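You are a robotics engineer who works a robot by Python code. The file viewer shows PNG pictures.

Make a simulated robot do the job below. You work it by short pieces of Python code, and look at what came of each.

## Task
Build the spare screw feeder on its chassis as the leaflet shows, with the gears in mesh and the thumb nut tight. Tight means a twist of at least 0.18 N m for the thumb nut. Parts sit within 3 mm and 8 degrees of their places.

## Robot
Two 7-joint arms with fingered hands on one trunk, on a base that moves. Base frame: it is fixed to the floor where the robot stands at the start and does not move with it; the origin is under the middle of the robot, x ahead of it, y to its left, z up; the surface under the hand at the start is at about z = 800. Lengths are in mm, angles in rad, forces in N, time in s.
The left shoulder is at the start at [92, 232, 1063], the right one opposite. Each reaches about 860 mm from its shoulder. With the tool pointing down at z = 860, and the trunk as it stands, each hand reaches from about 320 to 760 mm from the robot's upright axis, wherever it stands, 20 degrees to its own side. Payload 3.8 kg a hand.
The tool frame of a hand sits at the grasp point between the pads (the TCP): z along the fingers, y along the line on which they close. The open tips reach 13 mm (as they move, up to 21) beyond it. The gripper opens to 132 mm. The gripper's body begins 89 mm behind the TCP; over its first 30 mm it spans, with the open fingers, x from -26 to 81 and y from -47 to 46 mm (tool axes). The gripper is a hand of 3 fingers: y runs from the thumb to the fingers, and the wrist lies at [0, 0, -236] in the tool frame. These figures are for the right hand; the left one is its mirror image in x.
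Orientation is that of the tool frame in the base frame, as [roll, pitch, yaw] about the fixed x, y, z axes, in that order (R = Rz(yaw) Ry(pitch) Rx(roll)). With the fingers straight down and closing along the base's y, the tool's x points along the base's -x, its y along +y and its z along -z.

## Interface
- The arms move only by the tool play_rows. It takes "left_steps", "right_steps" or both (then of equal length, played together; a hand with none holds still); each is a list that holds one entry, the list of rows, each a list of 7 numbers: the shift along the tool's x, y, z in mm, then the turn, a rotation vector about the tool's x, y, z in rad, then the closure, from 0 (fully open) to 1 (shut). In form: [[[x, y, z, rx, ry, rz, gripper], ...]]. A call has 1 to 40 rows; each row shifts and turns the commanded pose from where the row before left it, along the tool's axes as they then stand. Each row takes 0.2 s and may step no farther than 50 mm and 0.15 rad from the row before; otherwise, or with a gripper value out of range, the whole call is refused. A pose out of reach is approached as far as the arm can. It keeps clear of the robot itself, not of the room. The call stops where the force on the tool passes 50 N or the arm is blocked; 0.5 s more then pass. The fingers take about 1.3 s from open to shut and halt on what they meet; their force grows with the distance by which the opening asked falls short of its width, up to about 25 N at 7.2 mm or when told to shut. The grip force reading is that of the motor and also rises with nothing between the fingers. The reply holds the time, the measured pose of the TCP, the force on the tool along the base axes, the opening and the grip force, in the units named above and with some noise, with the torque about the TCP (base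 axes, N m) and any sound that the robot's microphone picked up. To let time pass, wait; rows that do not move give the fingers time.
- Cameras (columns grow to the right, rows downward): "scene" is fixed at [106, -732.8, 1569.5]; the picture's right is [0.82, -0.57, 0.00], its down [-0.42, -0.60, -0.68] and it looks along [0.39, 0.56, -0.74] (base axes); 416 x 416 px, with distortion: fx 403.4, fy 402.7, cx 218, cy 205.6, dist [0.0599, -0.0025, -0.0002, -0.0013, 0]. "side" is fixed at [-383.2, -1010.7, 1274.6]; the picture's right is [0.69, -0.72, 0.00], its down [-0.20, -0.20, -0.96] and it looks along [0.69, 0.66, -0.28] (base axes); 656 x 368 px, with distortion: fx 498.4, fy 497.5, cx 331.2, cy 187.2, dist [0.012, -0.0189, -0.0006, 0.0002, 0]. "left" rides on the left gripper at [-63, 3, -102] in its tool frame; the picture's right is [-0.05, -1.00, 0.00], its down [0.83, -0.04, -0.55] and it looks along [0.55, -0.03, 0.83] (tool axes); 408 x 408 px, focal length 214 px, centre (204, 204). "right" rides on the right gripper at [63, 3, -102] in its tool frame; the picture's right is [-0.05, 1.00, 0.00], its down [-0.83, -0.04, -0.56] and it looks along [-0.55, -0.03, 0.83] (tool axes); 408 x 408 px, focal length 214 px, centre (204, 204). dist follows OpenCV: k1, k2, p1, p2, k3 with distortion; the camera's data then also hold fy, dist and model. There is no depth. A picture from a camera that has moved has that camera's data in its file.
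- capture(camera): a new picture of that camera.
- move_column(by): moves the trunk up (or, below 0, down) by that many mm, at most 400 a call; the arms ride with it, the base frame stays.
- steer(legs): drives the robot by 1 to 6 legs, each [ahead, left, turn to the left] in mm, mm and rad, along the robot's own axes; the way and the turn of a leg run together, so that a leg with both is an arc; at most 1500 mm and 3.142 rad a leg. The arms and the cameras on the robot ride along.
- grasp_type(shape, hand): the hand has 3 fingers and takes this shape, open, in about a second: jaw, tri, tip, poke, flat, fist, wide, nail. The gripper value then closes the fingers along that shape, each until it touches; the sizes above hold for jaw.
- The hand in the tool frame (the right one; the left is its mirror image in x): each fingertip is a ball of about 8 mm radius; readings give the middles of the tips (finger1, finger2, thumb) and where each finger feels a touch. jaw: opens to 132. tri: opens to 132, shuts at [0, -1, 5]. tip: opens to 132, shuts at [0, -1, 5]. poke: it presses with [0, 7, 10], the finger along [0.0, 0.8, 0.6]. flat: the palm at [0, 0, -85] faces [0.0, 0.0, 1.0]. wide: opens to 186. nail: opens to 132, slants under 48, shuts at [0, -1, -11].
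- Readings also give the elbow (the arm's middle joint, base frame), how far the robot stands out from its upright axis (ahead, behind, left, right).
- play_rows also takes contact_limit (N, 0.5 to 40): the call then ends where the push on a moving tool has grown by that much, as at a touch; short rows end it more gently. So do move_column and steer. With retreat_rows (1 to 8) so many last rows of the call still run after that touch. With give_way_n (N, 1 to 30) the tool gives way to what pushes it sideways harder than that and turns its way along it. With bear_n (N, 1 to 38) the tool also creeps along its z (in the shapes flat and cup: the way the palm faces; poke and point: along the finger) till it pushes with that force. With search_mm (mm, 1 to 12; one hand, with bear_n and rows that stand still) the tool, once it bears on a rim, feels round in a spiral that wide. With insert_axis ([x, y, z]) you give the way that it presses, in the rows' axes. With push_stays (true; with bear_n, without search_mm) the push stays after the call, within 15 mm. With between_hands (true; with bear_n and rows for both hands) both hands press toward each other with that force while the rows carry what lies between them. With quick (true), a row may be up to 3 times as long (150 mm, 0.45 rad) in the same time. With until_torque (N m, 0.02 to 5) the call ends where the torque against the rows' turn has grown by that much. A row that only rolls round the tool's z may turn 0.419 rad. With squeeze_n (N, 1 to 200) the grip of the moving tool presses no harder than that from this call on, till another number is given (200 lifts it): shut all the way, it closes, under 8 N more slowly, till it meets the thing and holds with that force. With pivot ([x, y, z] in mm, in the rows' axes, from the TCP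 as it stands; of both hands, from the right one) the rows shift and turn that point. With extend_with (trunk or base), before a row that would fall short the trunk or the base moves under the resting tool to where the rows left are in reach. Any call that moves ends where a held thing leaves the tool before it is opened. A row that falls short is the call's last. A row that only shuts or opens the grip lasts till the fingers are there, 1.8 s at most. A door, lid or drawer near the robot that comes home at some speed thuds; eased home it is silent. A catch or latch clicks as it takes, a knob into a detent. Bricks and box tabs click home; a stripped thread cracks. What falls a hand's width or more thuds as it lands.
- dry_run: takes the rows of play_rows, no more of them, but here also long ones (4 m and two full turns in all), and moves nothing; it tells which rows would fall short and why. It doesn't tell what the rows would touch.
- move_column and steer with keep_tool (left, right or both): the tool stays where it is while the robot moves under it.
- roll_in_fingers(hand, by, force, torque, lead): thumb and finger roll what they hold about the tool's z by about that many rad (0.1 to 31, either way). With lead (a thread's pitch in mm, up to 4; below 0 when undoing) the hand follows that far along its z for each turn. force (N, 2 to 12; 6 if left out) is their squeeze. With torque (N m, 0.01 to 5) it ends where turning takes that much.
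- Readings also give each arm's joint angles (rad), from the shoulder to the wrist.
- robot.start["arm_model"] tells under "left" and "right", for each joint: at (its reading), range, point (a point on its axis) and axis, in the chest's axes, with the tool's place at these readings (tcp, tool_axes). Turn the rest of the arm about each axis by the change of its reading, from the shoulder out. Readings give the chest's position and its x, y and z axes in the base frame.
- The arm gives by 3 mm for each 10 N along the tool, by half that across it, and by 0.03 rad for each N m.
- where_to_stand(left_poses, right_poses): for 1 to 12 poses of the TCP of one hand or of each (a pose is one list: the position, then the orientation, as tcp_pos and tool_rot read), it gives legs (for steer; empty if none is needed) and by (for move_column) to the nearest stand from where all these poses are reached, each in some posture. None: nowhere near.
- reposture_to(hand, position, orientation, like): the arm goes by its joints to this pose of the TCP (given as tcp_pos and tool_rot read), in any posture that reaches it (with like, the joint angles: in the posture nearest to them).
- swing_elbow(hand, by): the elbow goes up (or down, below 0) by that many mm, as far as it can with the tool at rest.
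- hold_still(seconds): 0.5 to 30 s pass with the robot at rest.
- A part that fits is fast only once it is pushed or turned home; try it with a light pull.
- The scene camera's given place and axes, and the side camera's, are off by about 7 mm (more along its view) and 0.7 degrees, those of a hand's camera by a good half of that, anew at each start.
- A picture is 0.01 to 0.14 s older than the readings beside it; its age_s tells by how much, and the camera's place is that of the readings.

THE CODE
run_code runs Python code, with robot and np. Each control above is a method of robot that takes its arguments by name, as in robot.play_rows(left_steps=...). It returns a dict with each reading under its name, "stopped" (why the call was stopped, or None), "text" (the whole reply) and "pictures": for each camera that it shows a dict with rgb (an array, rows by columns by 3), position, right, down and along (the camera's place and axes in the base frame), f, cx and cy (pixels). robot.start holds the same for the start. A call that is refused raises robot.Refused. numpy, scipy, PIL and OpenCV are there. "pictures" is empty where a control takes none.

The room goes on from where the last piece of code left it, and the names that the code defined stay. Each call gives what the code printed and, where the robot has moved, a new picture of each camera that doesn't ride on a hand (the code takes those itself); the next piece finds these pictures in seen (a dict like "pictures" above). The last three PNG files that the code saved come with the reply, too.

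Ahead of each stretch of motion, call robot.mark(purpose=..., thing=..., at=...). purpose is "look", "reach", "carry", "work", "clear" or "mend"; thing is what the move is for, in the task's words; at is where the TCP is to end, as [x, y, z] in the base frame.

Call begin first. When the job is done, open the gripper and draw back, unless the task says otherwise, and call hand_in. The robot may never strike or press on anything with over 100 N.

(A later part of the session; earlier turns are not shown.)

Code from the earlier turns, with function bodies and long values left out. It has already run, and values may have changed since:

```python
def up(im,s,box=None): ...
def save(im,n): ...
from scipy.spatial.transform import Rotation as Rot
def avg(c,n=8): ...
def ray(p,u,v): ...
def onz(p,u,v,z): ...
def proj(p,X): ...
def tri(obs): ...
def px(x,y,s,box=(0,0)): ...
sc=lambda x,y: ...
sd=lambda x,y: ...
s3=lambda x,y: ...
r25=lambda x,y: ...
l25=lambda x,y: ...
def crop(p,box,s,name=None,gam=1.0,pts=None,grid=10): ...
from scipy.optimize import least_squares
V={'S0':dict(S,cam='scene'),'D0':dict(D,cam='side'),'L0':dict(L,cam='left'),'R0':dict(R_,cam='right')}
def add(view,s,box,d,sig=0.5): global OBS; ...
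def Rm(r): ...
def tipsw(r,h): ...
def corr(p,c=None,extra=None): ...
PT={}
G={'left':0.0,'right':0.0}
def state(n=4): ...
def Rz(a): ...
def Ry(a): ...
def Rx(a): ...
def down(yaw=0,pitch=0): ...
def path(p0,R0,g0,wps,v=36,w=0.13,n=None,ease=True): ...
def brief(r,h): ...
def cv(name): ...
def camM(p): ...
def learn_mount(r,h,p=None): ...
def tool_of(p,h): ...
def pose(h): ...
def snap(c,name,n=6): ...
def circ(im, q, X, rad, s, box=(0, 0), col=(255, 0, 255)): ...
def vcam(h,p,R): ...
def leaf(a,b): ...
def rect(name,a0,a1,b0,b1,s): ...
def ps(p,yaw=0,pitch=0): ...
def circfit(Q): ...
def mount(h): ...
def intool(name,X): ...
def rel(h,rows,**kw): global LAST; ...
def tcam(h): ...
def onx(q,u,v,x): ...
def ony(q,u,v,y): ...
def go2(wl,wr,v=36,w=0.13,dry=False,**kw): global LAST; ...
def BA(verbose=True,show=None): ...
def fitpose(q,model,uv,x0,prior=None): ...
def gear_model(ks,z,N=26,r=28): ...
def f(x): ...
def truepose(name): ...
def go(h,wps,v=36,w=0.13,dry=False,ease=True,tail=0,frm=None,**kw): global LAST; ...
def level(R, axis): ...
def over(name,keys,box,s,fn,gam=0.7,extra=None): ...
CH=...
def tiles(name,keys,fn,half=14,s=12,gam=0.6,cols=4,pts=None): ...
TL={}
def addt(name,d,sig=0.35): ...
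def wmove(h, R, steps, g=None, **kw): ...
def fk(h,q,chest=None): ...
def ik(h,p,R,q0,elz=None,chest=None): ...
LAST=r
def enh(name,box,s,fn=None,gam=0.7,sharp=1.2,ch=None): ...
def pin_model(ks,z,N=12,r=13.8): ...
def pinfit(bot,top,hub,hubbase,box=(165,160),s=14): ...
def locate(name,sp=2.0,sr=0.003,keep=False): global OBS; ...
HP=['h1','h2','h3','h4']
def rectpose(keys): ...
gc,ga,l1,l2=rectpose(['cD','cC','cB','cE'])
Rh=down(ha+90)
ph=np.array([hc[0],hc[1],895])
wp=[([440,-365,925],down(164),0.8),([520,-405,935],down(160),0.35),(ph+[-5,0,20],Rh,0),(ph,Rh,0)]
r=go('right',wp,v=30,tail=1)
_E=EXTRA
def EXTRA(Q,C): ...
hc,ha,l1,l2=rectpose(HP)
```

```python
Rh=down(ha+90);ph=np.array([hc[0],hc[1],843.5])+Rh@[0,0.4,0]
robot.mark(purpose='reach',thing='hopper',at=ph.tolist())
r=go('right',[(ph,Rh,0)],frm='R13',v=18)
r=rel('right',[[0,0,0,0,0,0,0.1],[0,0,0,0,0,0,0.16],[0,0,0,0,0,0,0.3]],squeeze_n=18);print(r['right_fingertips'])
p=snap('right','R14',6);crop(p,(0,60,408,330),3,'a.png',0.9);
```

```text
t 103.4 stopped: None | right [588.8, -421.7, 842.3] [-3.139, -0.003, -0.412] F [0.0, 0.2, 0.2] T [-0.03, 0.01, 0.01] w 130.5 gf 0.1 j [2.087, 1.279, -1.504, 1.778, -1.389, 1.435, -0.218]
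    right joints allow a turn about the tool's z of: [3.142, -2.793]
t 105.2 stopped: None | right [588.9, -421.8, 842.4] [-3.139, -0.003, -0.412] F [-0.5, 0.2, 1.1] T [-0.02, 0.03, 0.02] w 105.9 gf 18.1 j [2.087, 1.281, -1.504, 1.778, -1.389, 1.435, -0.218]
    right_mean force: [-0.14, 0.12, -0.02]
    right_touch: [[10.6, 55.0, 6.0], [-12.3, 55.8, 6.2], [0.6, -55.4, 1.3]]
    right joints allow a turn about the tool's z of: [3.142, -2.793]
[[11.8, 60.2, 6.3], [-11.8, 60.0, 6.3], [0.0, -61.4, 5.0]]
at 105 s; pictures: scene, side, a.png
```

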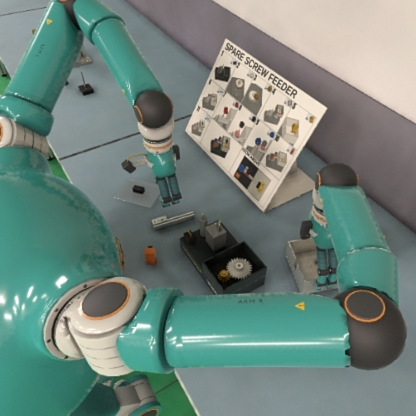

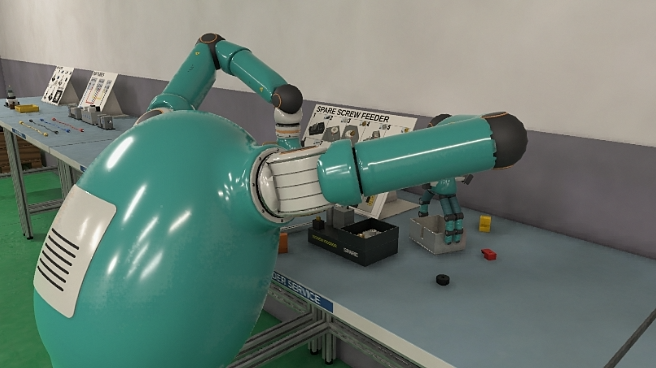

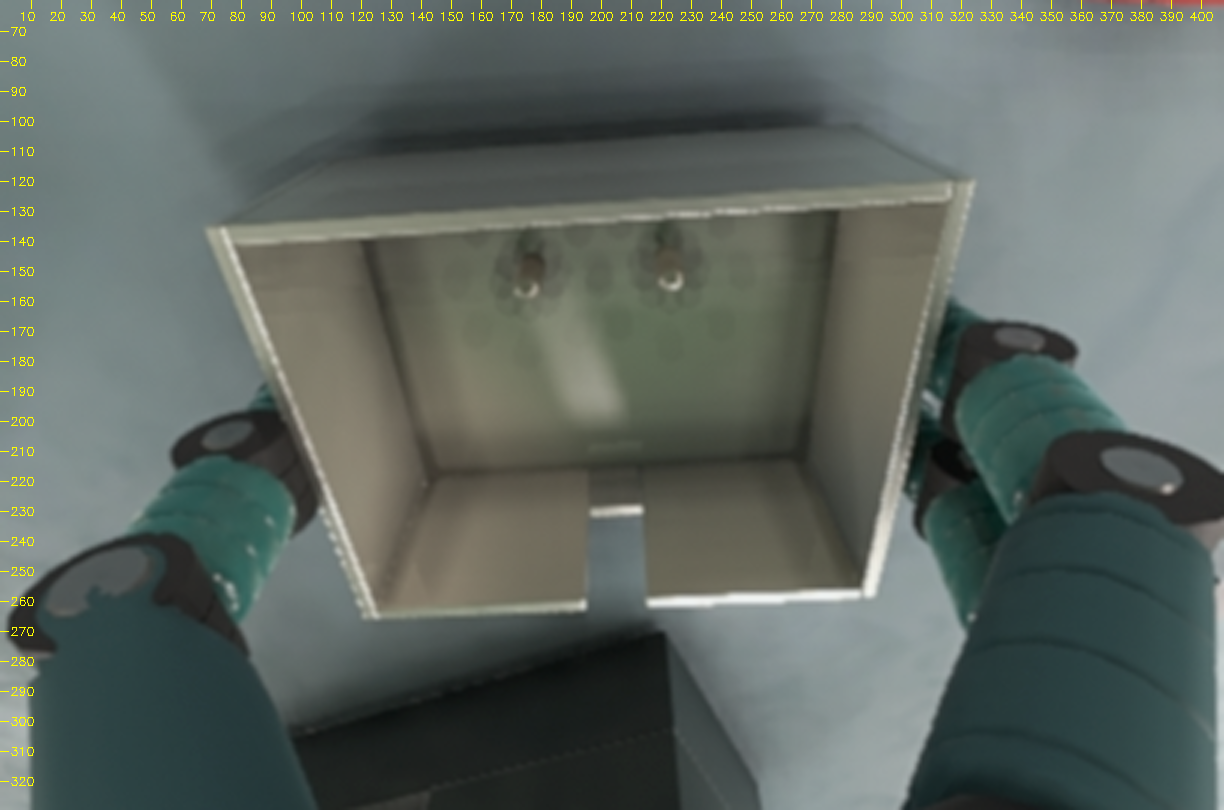

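```python
gc,ga,_,_=rectpose(['cD','cC','cB','cE'])
p0,R0=pose('right')
tgt=np.array([gc[0]-1.2,gc[1]-1.0,925])
wp=[(p0+[0,0,25],None,None),(p0+[-15,5,80],down(148),None),([495,-385,940],down(115),None),(tgt,down(ga+90),None)]
go('right',wp+[(tgt-[0,0,22],None,None)],v=28,dry=True)
robot.mark(purpose='carry',thing='hopper',at=tgt.tolist())
r=go('right',wp,v=28);print(r['right_fingertips'])
p=snap('right','R15',8);over('R15',CH+['cA','cCb'],(0,40,408,380),3,'a.png',0.8);
```

```text
13 every row is in reach
right fingertips at the last pose, as now bent (base frame): [[368.0, -354.0, 897.0], [369.0, -330.0, 897.0], [489.0, -348.0, 897.0]]
t 108.3 stopped: None | right [427.8, -345.2, 924.9] [3.135, 0.001, -1.621] F [-0.1, 0.5, -3.5] T [0.01, 0.03, -0.03] w 105.4 gf 17.6 j [2.4, 1.316, -1.497, 2.295, -1.161, 1.457, 1.504]
    right_touch: [[11.6, 54.8, 5.6], [-12.4, 55.3, 6.3], [0.1, -55.3, 0.9]]
    right joints allow a turn about the tool's z of: [1.571, -4.538]
[[11.8, 60.2, 6.3], [-11.8, 60.0, 6.3], [0.0, -61.4, 5.0]]
at 108 s; pictures: scene, side, a.png
```

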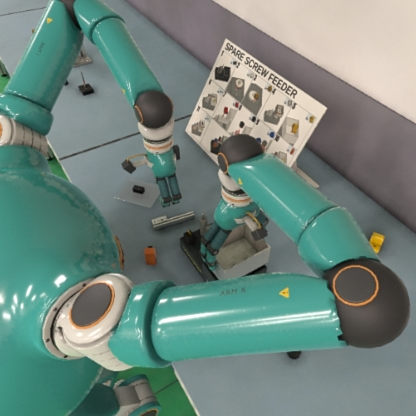

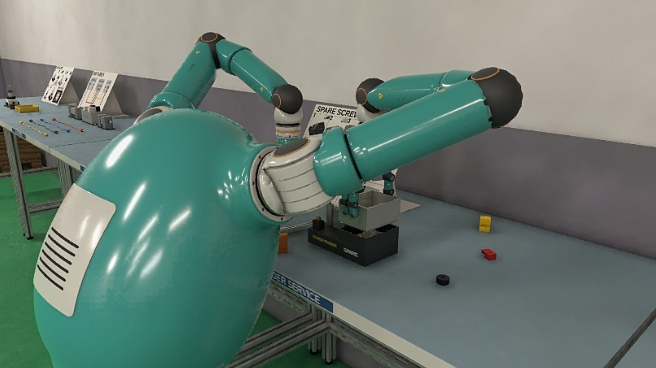

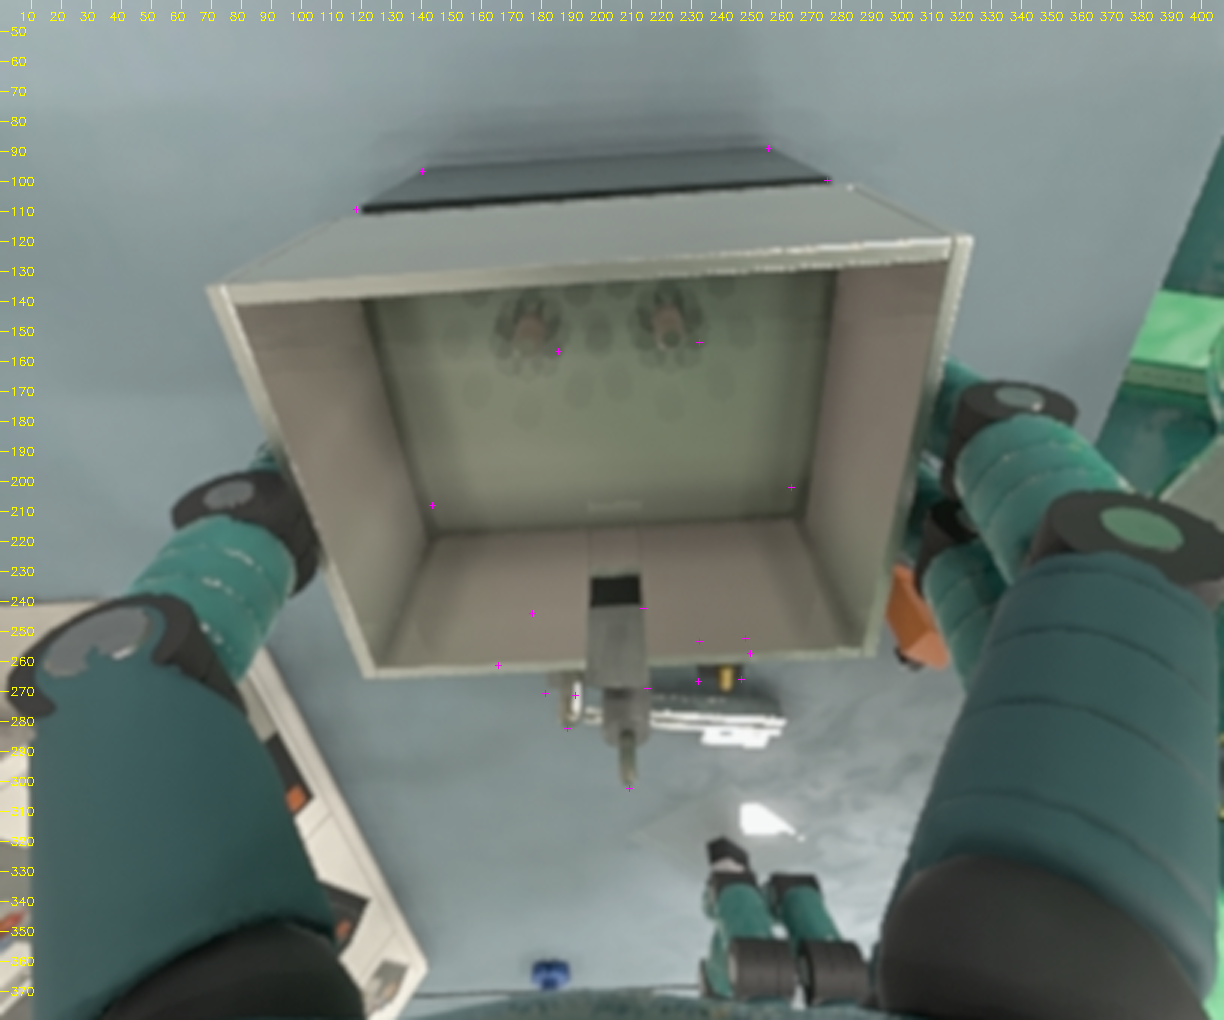

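```python
hm=lambda: {'H1':[-42,-54,-50],'H2':[42,-54,-50],'H3':[42,54,-50],'H4':[-42,54,-50],'H2b':[42,-54,0],'H3b':[42,54,0],'Hp1':[19,-15,-17],'Hp2':[19,15,-17]}
pT,RT=truepose('R15');pts={k:pT+RT@(np.array(v)+[0,0,38]) for k,v in hm().items()}
tiles('R15',['cB','cC','cA','cCb','post','stud']+list(pts)[:6],'a.png',cols=4,half=12,s=12,gam=0.8,pts=pts);
```

```text
at 108 s; pictures: a.png
```

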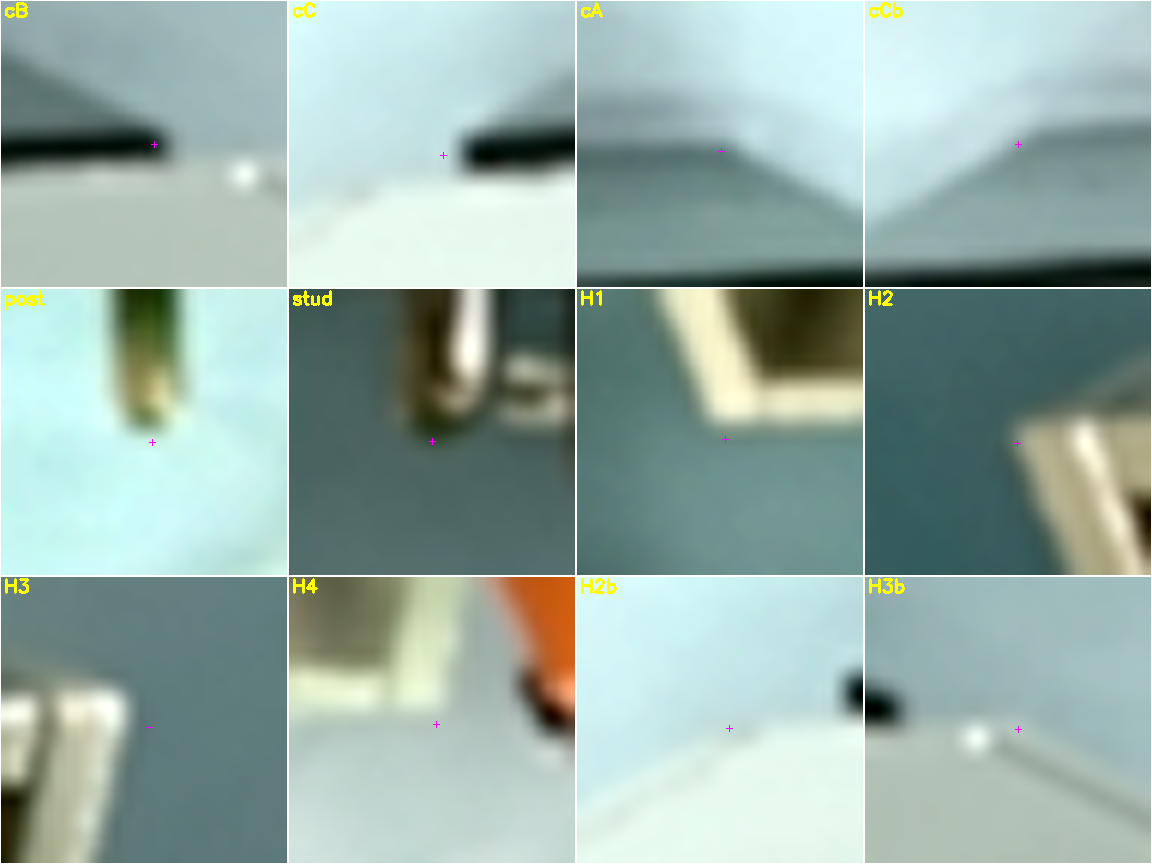

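```python
addt('R15',dict(cB=(170,130),cC=(460,139),cA=(720,143),cCb=(1028,133),post=(147,422),stud=(435,427)),0.45)
locate('R15')
def tuv(name,d): org,s=TL[name];return [px(*xy,s,org[k]) for k,xy in d.items()]
d=dict(H1=(709,424),H2=(1008,425),H3=(128,689),H4=(445,710),H2b=(722,724),H3b=(1020,719))
Rg,tg=fitpose(tcam('right'),[hm()[k] for k in d],tuv('R15',d),(np.eye(3),[0,0,38]));print(tg.round(2),np.degrees(Rot.from_matrix(Rg).as_rotvec()).round(2))
pT,RT=truepose('R15');Rw=RT@Rg;print('base centre',pT+RT@tg,'seat',gc,'axis',Rw[:,2],'yaw',np.degrees(np.arctan2(-Rw[1,1],-Rw[0,1])),ga)
```

```text
R15 offs [-0.01  0.07 -0.13] [0.58 0.51 0.96] {'cB': [-0.6, 0.3], 'cC': [-0.3, -0.1], 'cA': [0.7, -0.0], 'cCb': [-0.1, -0.1], 'post': [0.6, 0.3], 'stud': [0.1, -0.4]}
res [0.9, 0.3, -0.2, -0.3, 0.2, 0.1, -0.6, 0.4, 0.5, -0.0, -0.8, -0.5] sd [0.3 0.2 0.1] [0.15 0.15 0.18]
[ 0.39 -0.17 38.3 ] [-0.4  -0.5  -0.35]
base centre [ 428.77322883 -345.20122535  886.95351723] seat [ 429.35706836 -343.89974832  867.84196624] axis [-0.01048692  0.00646702 -0.9999241 ] yaw -2.3529327210201294 -2.9381934823523554
at 108 s; pictures: none, as the robot has not moved
```

```python
Rt=level(RT,Rg[:,2]);Rw=Rt@Rg;Rt=Rz(ga-np.degrees(np.arctan2(-Rw[1,1],-Rw[0,1])))@Rt
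pt=gc-Rt@tg
robot.mark(purpose='carry',thing='hopper',at=pt.tolist())
r=go('right',[(pt+[0,0,9],Rt,None),(pt+[0,0,-2],Rt,None)],frm='R15',v=2.5,ease=False,contact_limit=6);print(pose('right')[0],pt)
p=snap('right','R16',6);over('R16',CH+['cA','cCb'],(50,70,350,320),4,'a.png',0.8);snap('side','D3');crop(V['D3'],(300,175,420,275),9,'b.png',0.7);
```

```text
t 110.9 stopped: stopped in row 9 (right hand): the force on the tool changed by as much as was asked; the commanded pose now lies on the row's line, as far along as the tool got | right [427.5, -344.3, 905.9] [-3.137, -0.007, -1.628] F [-0.4, -0.1, -2.2] T [0.03, 0.08, -0.01] w 105.3 gf 17.4 j [2.365, 1.3, -1.515, 2.321, -1.222, 1.429, 1.545]
    right_touch: [[10.9, 55.5, 4.8], [-12.0, 55.7, 5.3], [0.0, -54.9, 1.6]]
    right joints allow a turn about the tool's z of: [1.571, -4.538]
    stopped in row 9 (right hand): the force on the tool changed by as much as was asked; the commanded pose now lies on the row's line, as far along as the tool got
[ 428.87846391 -342.98190584  907.33343227] [ 428.96778613 -343.15269764  906.13993235]
at 111 s; pictures: scene, side, a.png, b.png
```

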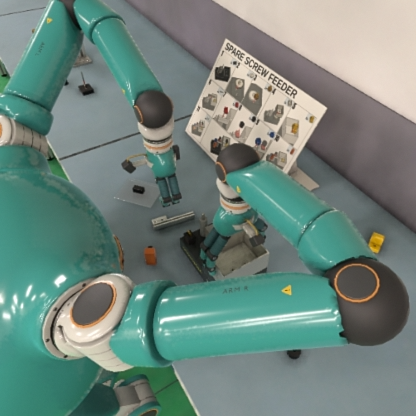

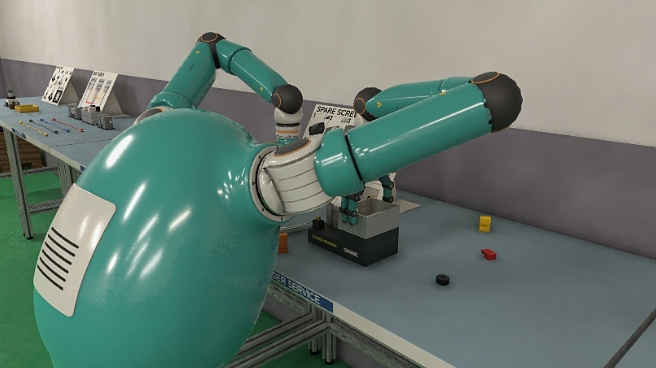

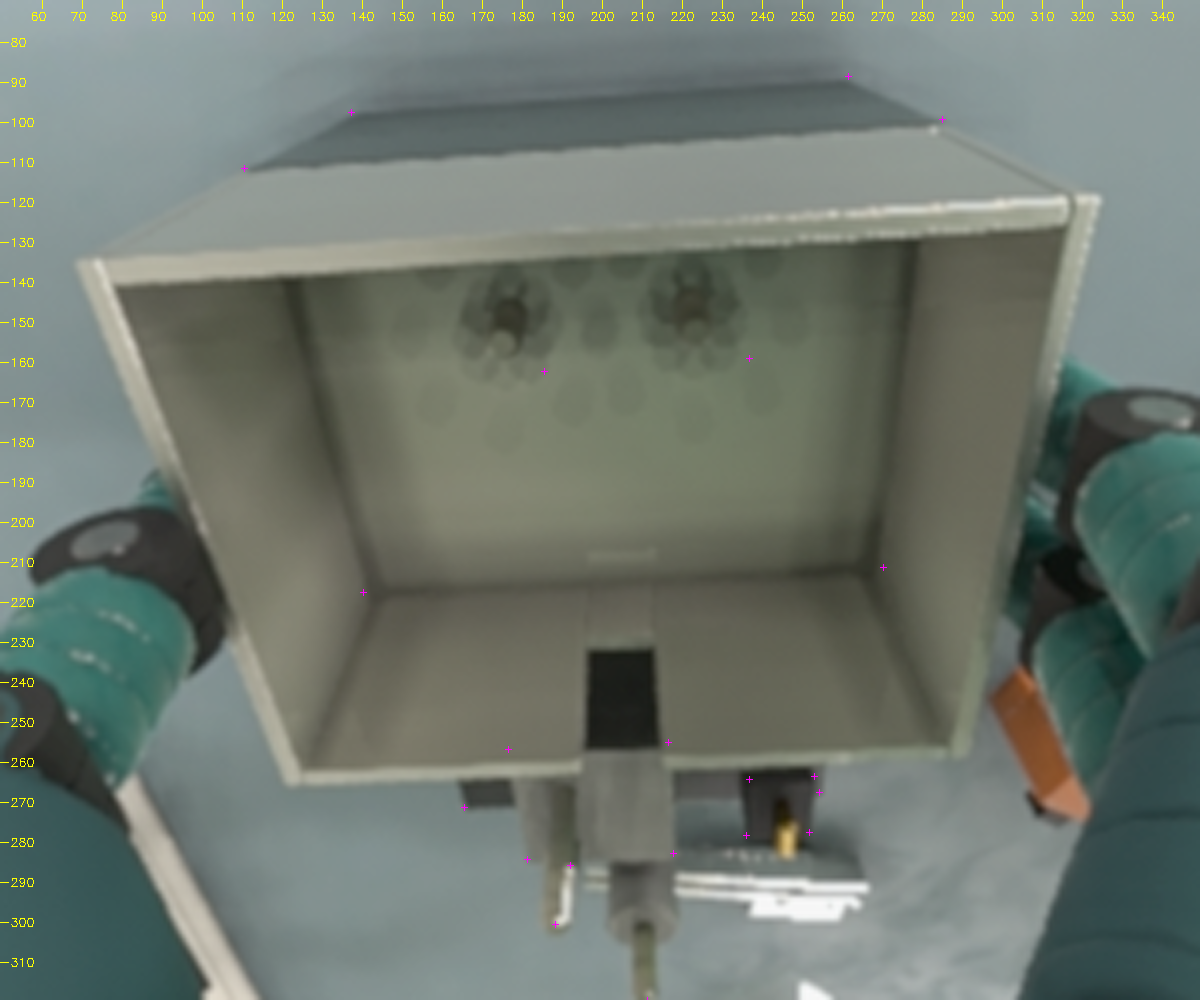

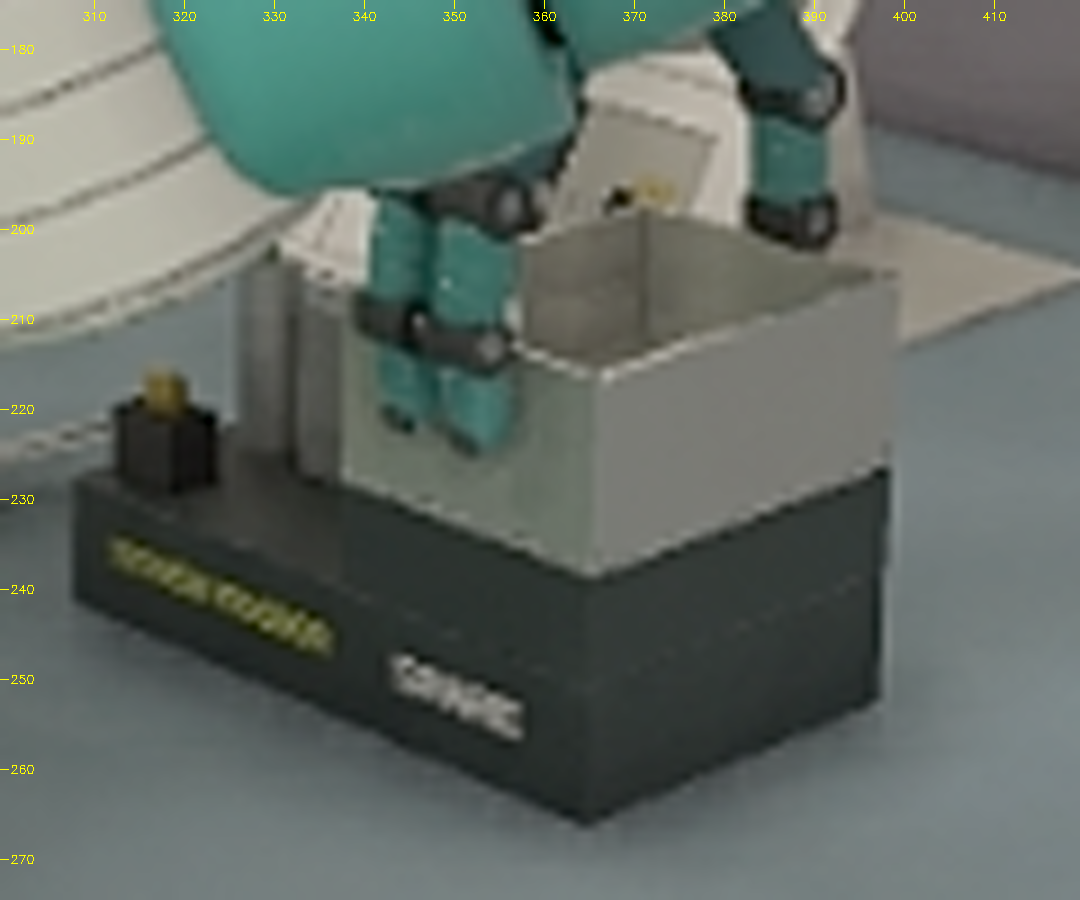

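```python
robot.mark(purpose='work',thing='hopper',at=pt.tolist())
r=rel('right',[[0,0,1.5,0,0,0,0.3],[0,0,1.5,0,0,0,0.3]]+[[0,0,0,0,0,0,0.3]]*3,bear_n=12);print(pose('right')[0])
p=snap('right','R17',4);over('R17',CH+['cA','cCb'],(50,70,350,320),4,'a.png',0.8);
```

```text
t 112.0 stopped: None | right [428.6, -344.3, 905.3] [-3.134, -0.007, -1.629] F [0.8, -3.5, 7.4] T [-0.02, 0.18, 0.05] w 104.3 gf 18.4 j [2.361, 1.299, -1.513, 2.323, -1.227, 1.428, 1.548]
    right_mean force: [-0.32, -2.18, 10.06]
    right_touch: [[11.0, 55.3, 5.1], [-11.5, 54.0, 4.4], [0.9, -54.8, 0.8]]
    right joints allow a turn about the tool's z of: [1.396, -4.538]
[ 428.8029582  -344.18851413  905.81324358]
at 112 s; pictures: scene, side, a.png
```

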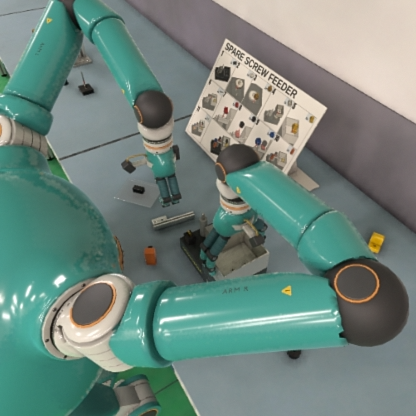

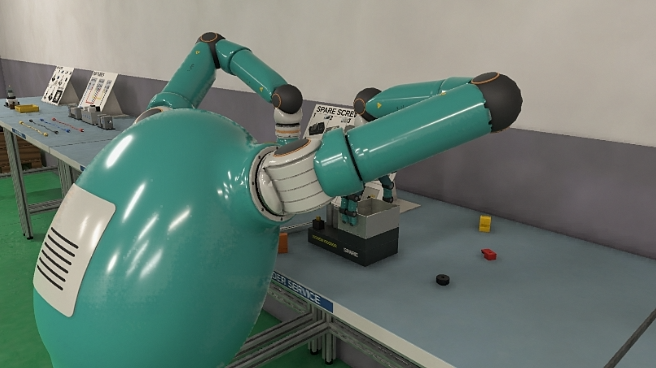

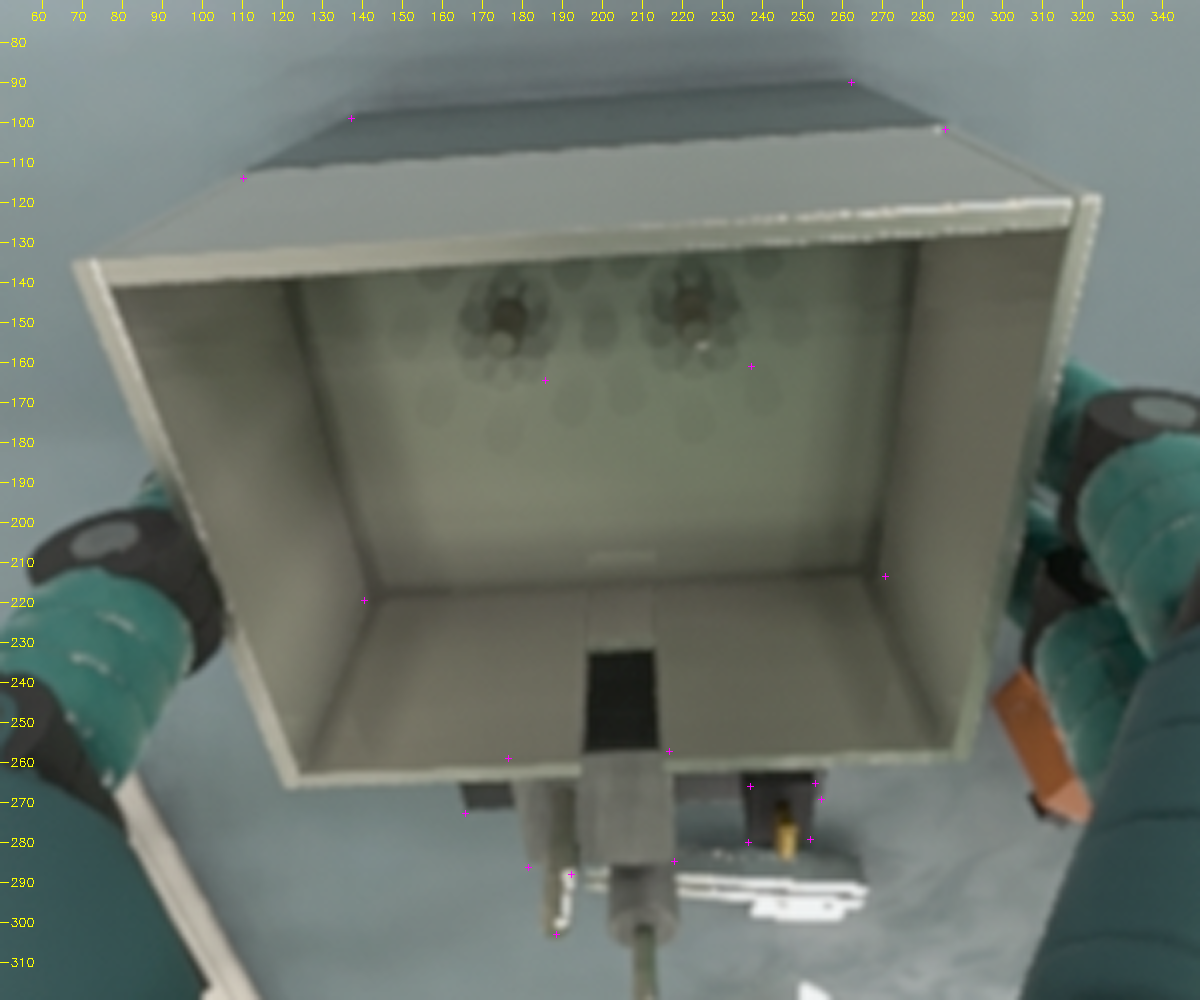

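```python
a=enh('R1',(145,262,181,300),14,sharp=1);b=enh('R2',(238,240,274,278),14,sharp=1);save(np.hstack([a,b]),'a.png')
a=enh('S0',(360,226,390,258),16,sharp=1);b=enh('D0',(471,207,501,239),16,sharp=0.5);save(np.hstack([a,b]),'b.png')
```

```text
at 112 s; pictures: a.png, b.png
```

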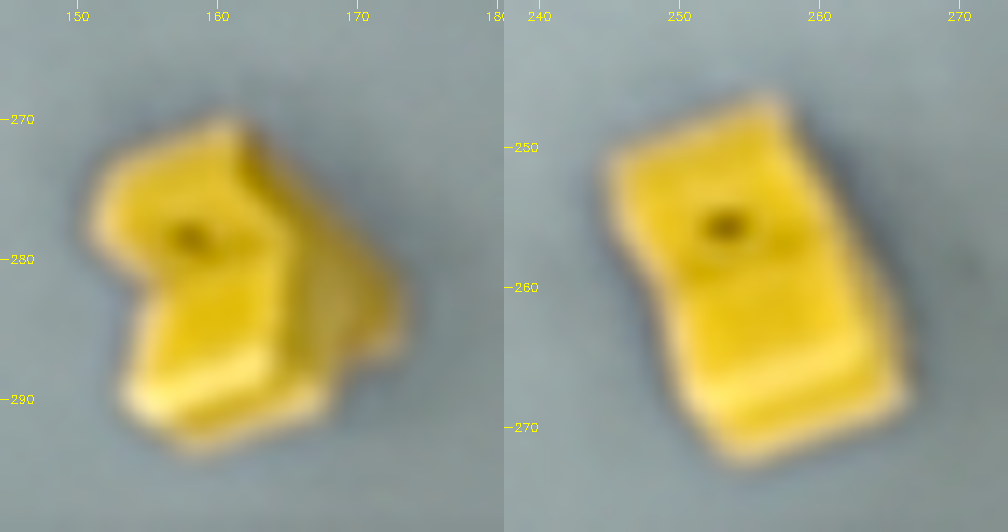

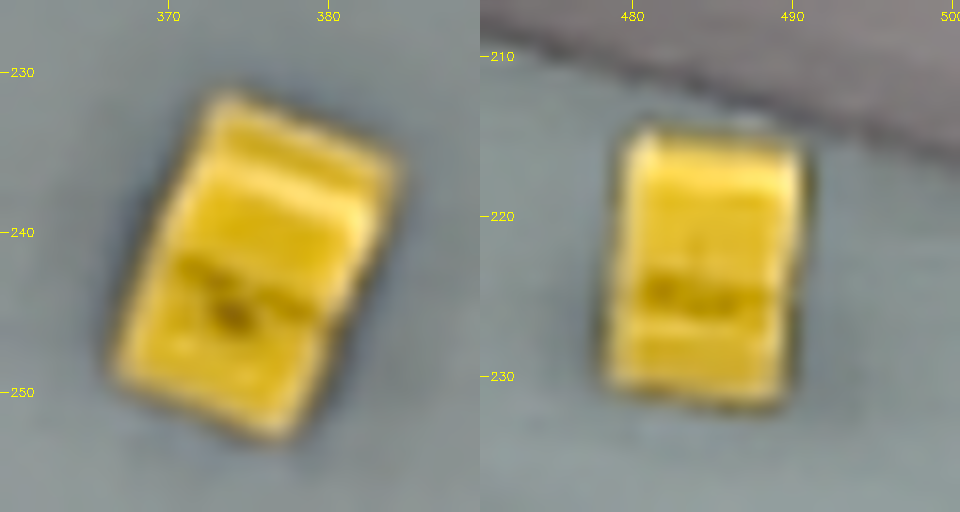

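```python
a1=lambda x,y:(cv('R1'),*px(x,y,14,(145,262)));a2=lambda x,y:(cv('R2'),*px(x-504,y,14,(238,240)));a3=lambda x,y:(cv('S0'),*px(x,y,16,(360,226)));a4=lambda x,y:(cv('D0'),*px(x-480,y,16,(471,207)))
Y={}
for n,o in dict(hole=[a1(190,238),a2(727,226),a3(232,318),a4(697,303)],b1=[a1(235,115),a2(775,88),a3(108,378),a4(606,390)],b2=[a1(108,162),a2(604,153),a3(283,446),a4(785,408)],t1=[a1(328,412),a2(912,402),a3(222,88)],t2=[a1(195,455),a2(738,468),a3(402,160)]).items():
    Y[n],e=tri(o);print(n,Y[n].round(1),np.abs(e).max())
d=Y['b1']-Y['b2']+Y['t1']-Y['t2'];ya=np.degrees(np.arctan2(d[1],d[0]))-90;print('long axis',ya)
yc=Y['hole']+15*np.array([np.cos(np.radians(ya)),np.sin(np.radians(ya)),0]);print(yc)
Ry_=down(ya+90)
wp=[([430,-346,950],None,0.1),([600,-420,930],down(105),0.5),([yc[0],yc[1],875],Ry_,0.7),([yc[0],yc[1],825],Ry_,0.7)]
go('right',wp,dry=True)
print(robot.where_to_stand(right_poses=[ps((yc[0],yc[1],825),ya+90),ps((yc[0],yc[1],875),ya+90)])['text'])
```

```text
hole [ 756.8 -458.9  813.1] 0.4
b1 [ 743.6 -451.3  800.2] 0.7
b2 [ 756.2 -474.4  799.1] 0.4
t1 [ 771.7 -437.1  833.8] 0.5
t2 [ 784.5 -459.9  832.2] 0.2
long axis 28.99300716518303
[ 769.92750174 -451.65918636  813.06272193]
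14 every row is in reach
right fingertips at the last pose, as now bent (base frame): [[722.0, -491.0, 814.0], [711.0, -470.0, 814.0], [823.0, -422.0, 814.0]]
legs: [[75.0, 0.0, 0.0], [0.0, 0.0, 0.524]]
by: 100.0
at 112 s; pictures: scene, side
```

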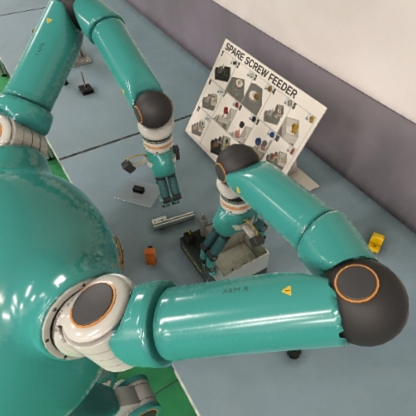

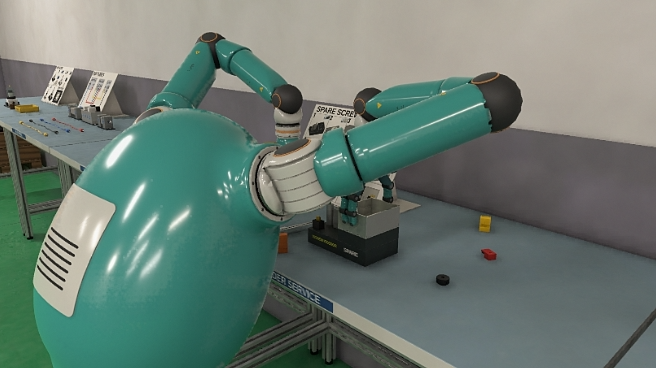

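```python
def cmdpose(h):
    p,R=pose(h);t=robot.dry_run(**{h+'_steps':[[[0,0,0,0,0,0,G[h]]]]})[h+' fingertips at the last pose, as now bent (base frame)']
    return np.mean(np.array(t)-np.array(LAST[h+'_fingertips'])@R.T,0),R
robot.mark(purpose='clear',thing='hopper',at=[429,-344,950])
r=robot.grasp_type(shape='jaw',hand='right');G['right']=0;LAST=r;brief(r,'right')
print(pose('right')[0],cmdpose('right')[0])
def lean(R,deg): return R@Rot.from_rotvec([0,np.radians(deg),0]).as_matrix()
RY=lean(down(ya+90),10);print(RY[:,2])
py=np.array([yc[0],yc[1],868])
wp=[([430,-345,945],None,0),([500,-375,960],down(95),0.2),([700,-440,915],lean(down(113),6),0.74),(py,RY,0.74)]
go('right',wp+[(py-[0,0,42],RY,None)],dry=True)
```

```text
t 112.9 stopped: None | right [428.5, -343.6, 900.3] [-3.132, -0.007, -1.628] F [1.1, -0.5, 0.8] T [-0.01, -0.01, 0.01] w 130.5 gf 0.0 j [2.353, 1.297, -1.518, 2.33, -1.239, 1.419, 1.555]
[ 427.91944984 -343.74388068  900.63401356] [ 428.00540039 -343.43878984  900.44000942]
[ 0.08416777 -0.15188639 -0.98480775]
14 every row is in reach
right fingertips at the last pose, as now bent (base frame): [[712.0, -499.0, 821.0], [701.0, -478.0, 818.0], [833.0, -419.0, 820.0]]
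at 113 s; pictures: scene, side
```

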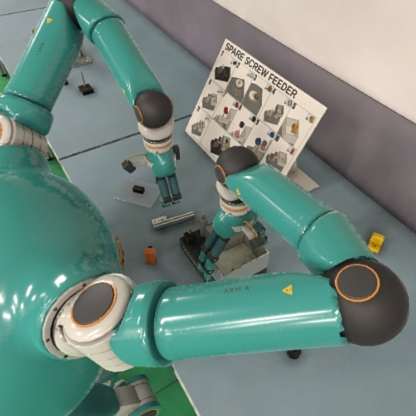

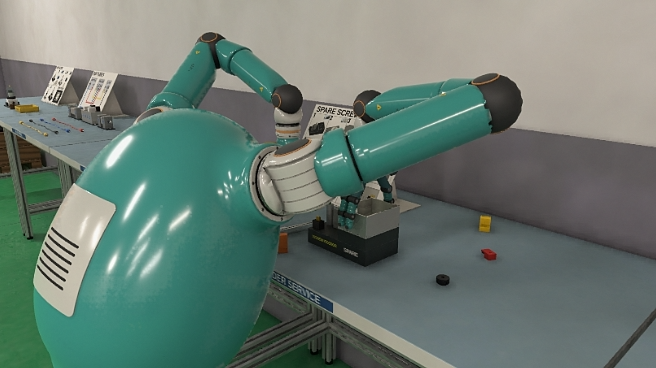

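```python
robot.mark(purpose='reach',thing='yellow block',at=py.tolist())
r=go('right',wp,tail=1);print(r['right_fingertips'],r['chest position'])
p=snap('right','R18',8);crop(p,(0,0,408,408),2.5,'a.png',0.9);enh('R18',(140,100,260,200),10,'b.png',gam=1.3);
```

```text
t 116.2 stopped: None | right [770.7, -454.0, 866.0] [3.136, -0.17, -1.064] F [0.2, -0.4, -0.3] T [0.0, 0.0, 0.01] w 32.8 gf 0.1 j [2.149, 0.78, -1.569, 0.716, -1.48, 1.539, -0.113]
    right joints allow a turn about the tool's z of: [3.142, -2.793]
[[11.6, 24.2, 4.6], [-12.0, 23.5, 5.9], [0.2, -25.6, 4.1]] [105.4, -200.6, 1045.1]
at 116 s; pictures: scene, side, a.png, b.png
```

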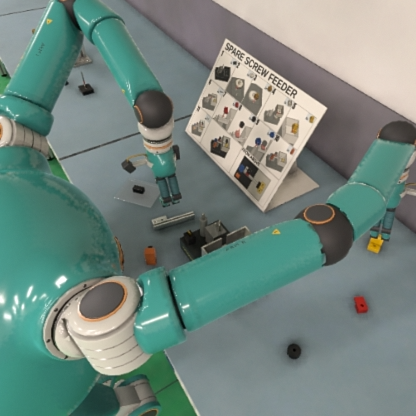

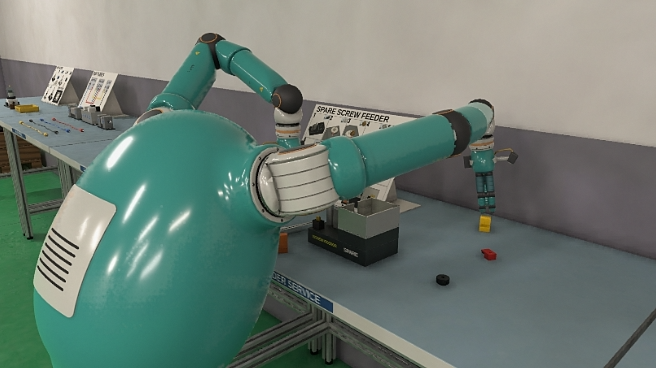

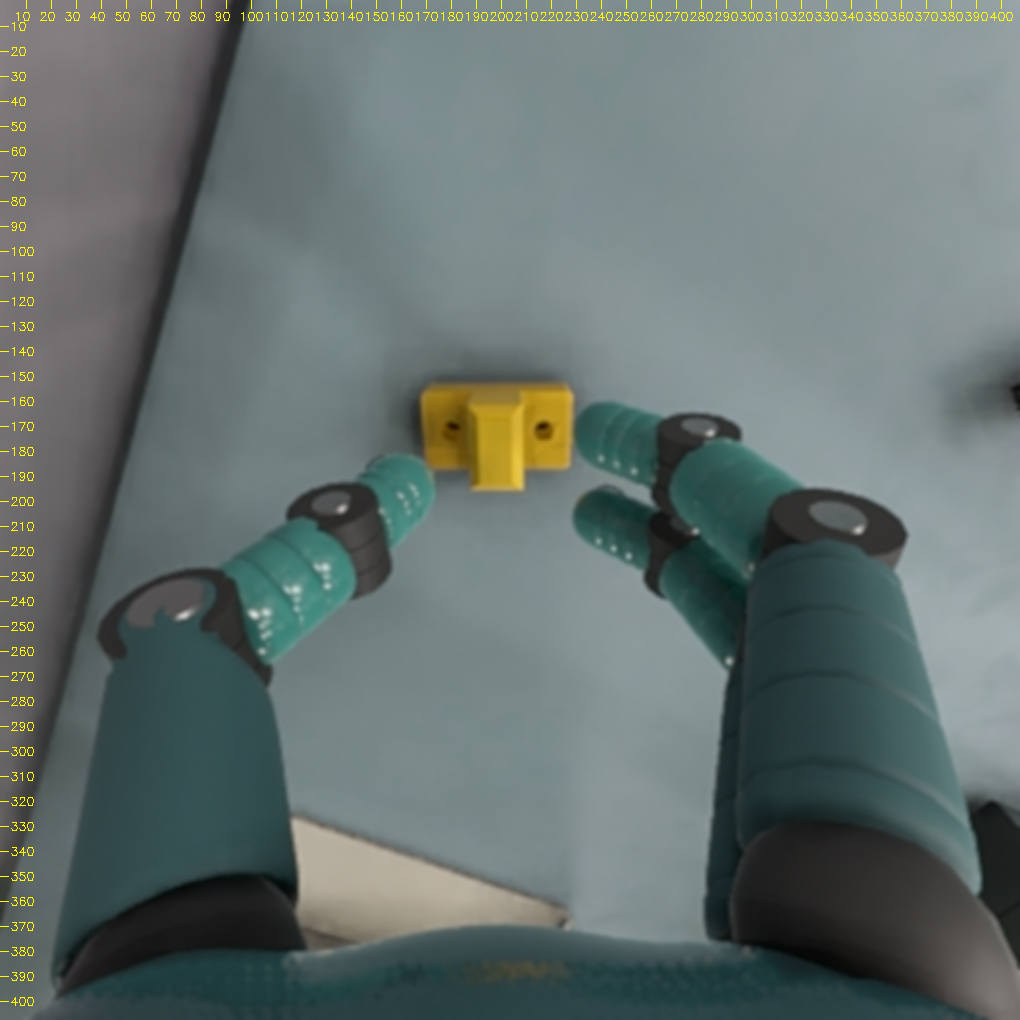

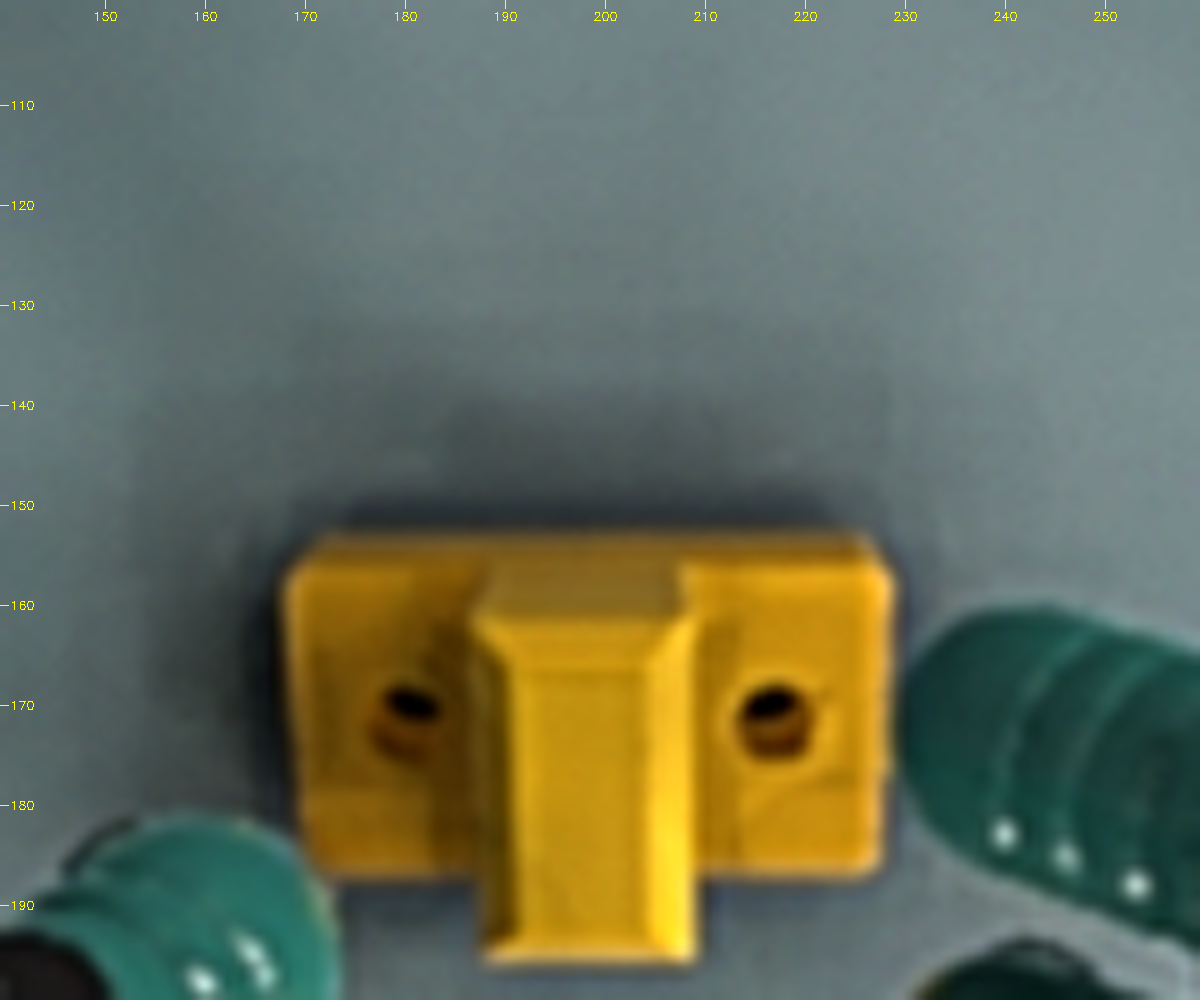

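```python
q=cv('R18');B_=(140,100)
ym=lambda a=13,b=24,h=12,t=30,c=8:{'b1':[a,-b,-h],'b2':[a,b,-h],'b3':[-a,b,-h],'b4':[-a,-b,-h],'o1':[0,-15,-h],'o2':[0,15,-h],'t1':[a,-c,-t],'t2':[a,c,-t],'t3':[-a,c,-t],'t4':[-a,-c,-t],'g1':[a,-b,0],'g2':[a,b,0]}
d=dict(b1=(283,570),b2=(895,570),b3=(882,877),b4=(303,877),o1=(405,722),o2=(776,722),t1=(470,620),t2=(697,620),t3=(697,963),t4=(483,963),g1=(320,533),g2=(872,533))
uv=np.array([px(*a,10,B_) for a in d.values()])
def f(x):
    m=ym(*x[4:]);return np.r_[(proj(q,np.array([m[k] for k in d])@down(x[3]).T+x[:3])-uv).ravel(),(x[2]-800.3)/1.0]
s=least_squares(f,[770,-452,800,119,13,24,12,30,8]);print(s.x.round(2),s.fun.round(1));YD=s.x[4:];yb=s.x[:3];yyaw=s.x[3]
print(truepose('R18'))
```

```text
[ 772.49 -452.93  800.24  115.73   12.63   23.48   14.78   33.39    7.89] [ 0.3 -0.3 -0.1 -0.3 -0.2 -0.1  0.4 -0.  -0.2  0.5  0.4  0.4 -0.   0.3
  0.1  0.3 -0.2 -0.2 -0.1 -0.2 -0.7 -0.2  0.3 -0.2 -0.1]
(array([ 769.77000958, -453.59041169,  867.12931986]), array([[ 0.4772338 , -0.87508197,  0.08049503],
       [-0.86158304, -0.4839603 , -0.1531571 ],
       [ 0.17298141,  0.00373859, -0.98491799]]))
at 116 s; pictures: none, as the robot has not moved
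```

```python
RY=lean(down(yyaw),10)
mid=yb+down(yyaw)@[-0.8,0,-28.5]
py=mid-RY@[0,-0.4,5.0]
robot.mark(purpose='reach',thing='yellow block',at=py.tolist())
r=go('right',[(py+[0,0,15],RY,None),(py,RY,None)],frm='R18',v=12)
p=snap('right','R19',6);enh('R19',(130,130,280,250),8,'b.png',gam=1.1);
```

```text
t 117.5 stopped: None | right [771.0, -452.5, 832.4] [3.14, -0.18, -1.118] F [0.1, -0.4, -0.3] T [-0.03, -0.02, -0.04] w 33.9 gf 0.1 j [2.1, 0.761, -1.578, 0.719, -1.494, 1.489, -0.042]
    right joints allow a turn about the tool's z of: [2.967, -2.967]
at 117 s; pictures: scene, side, b.png
```

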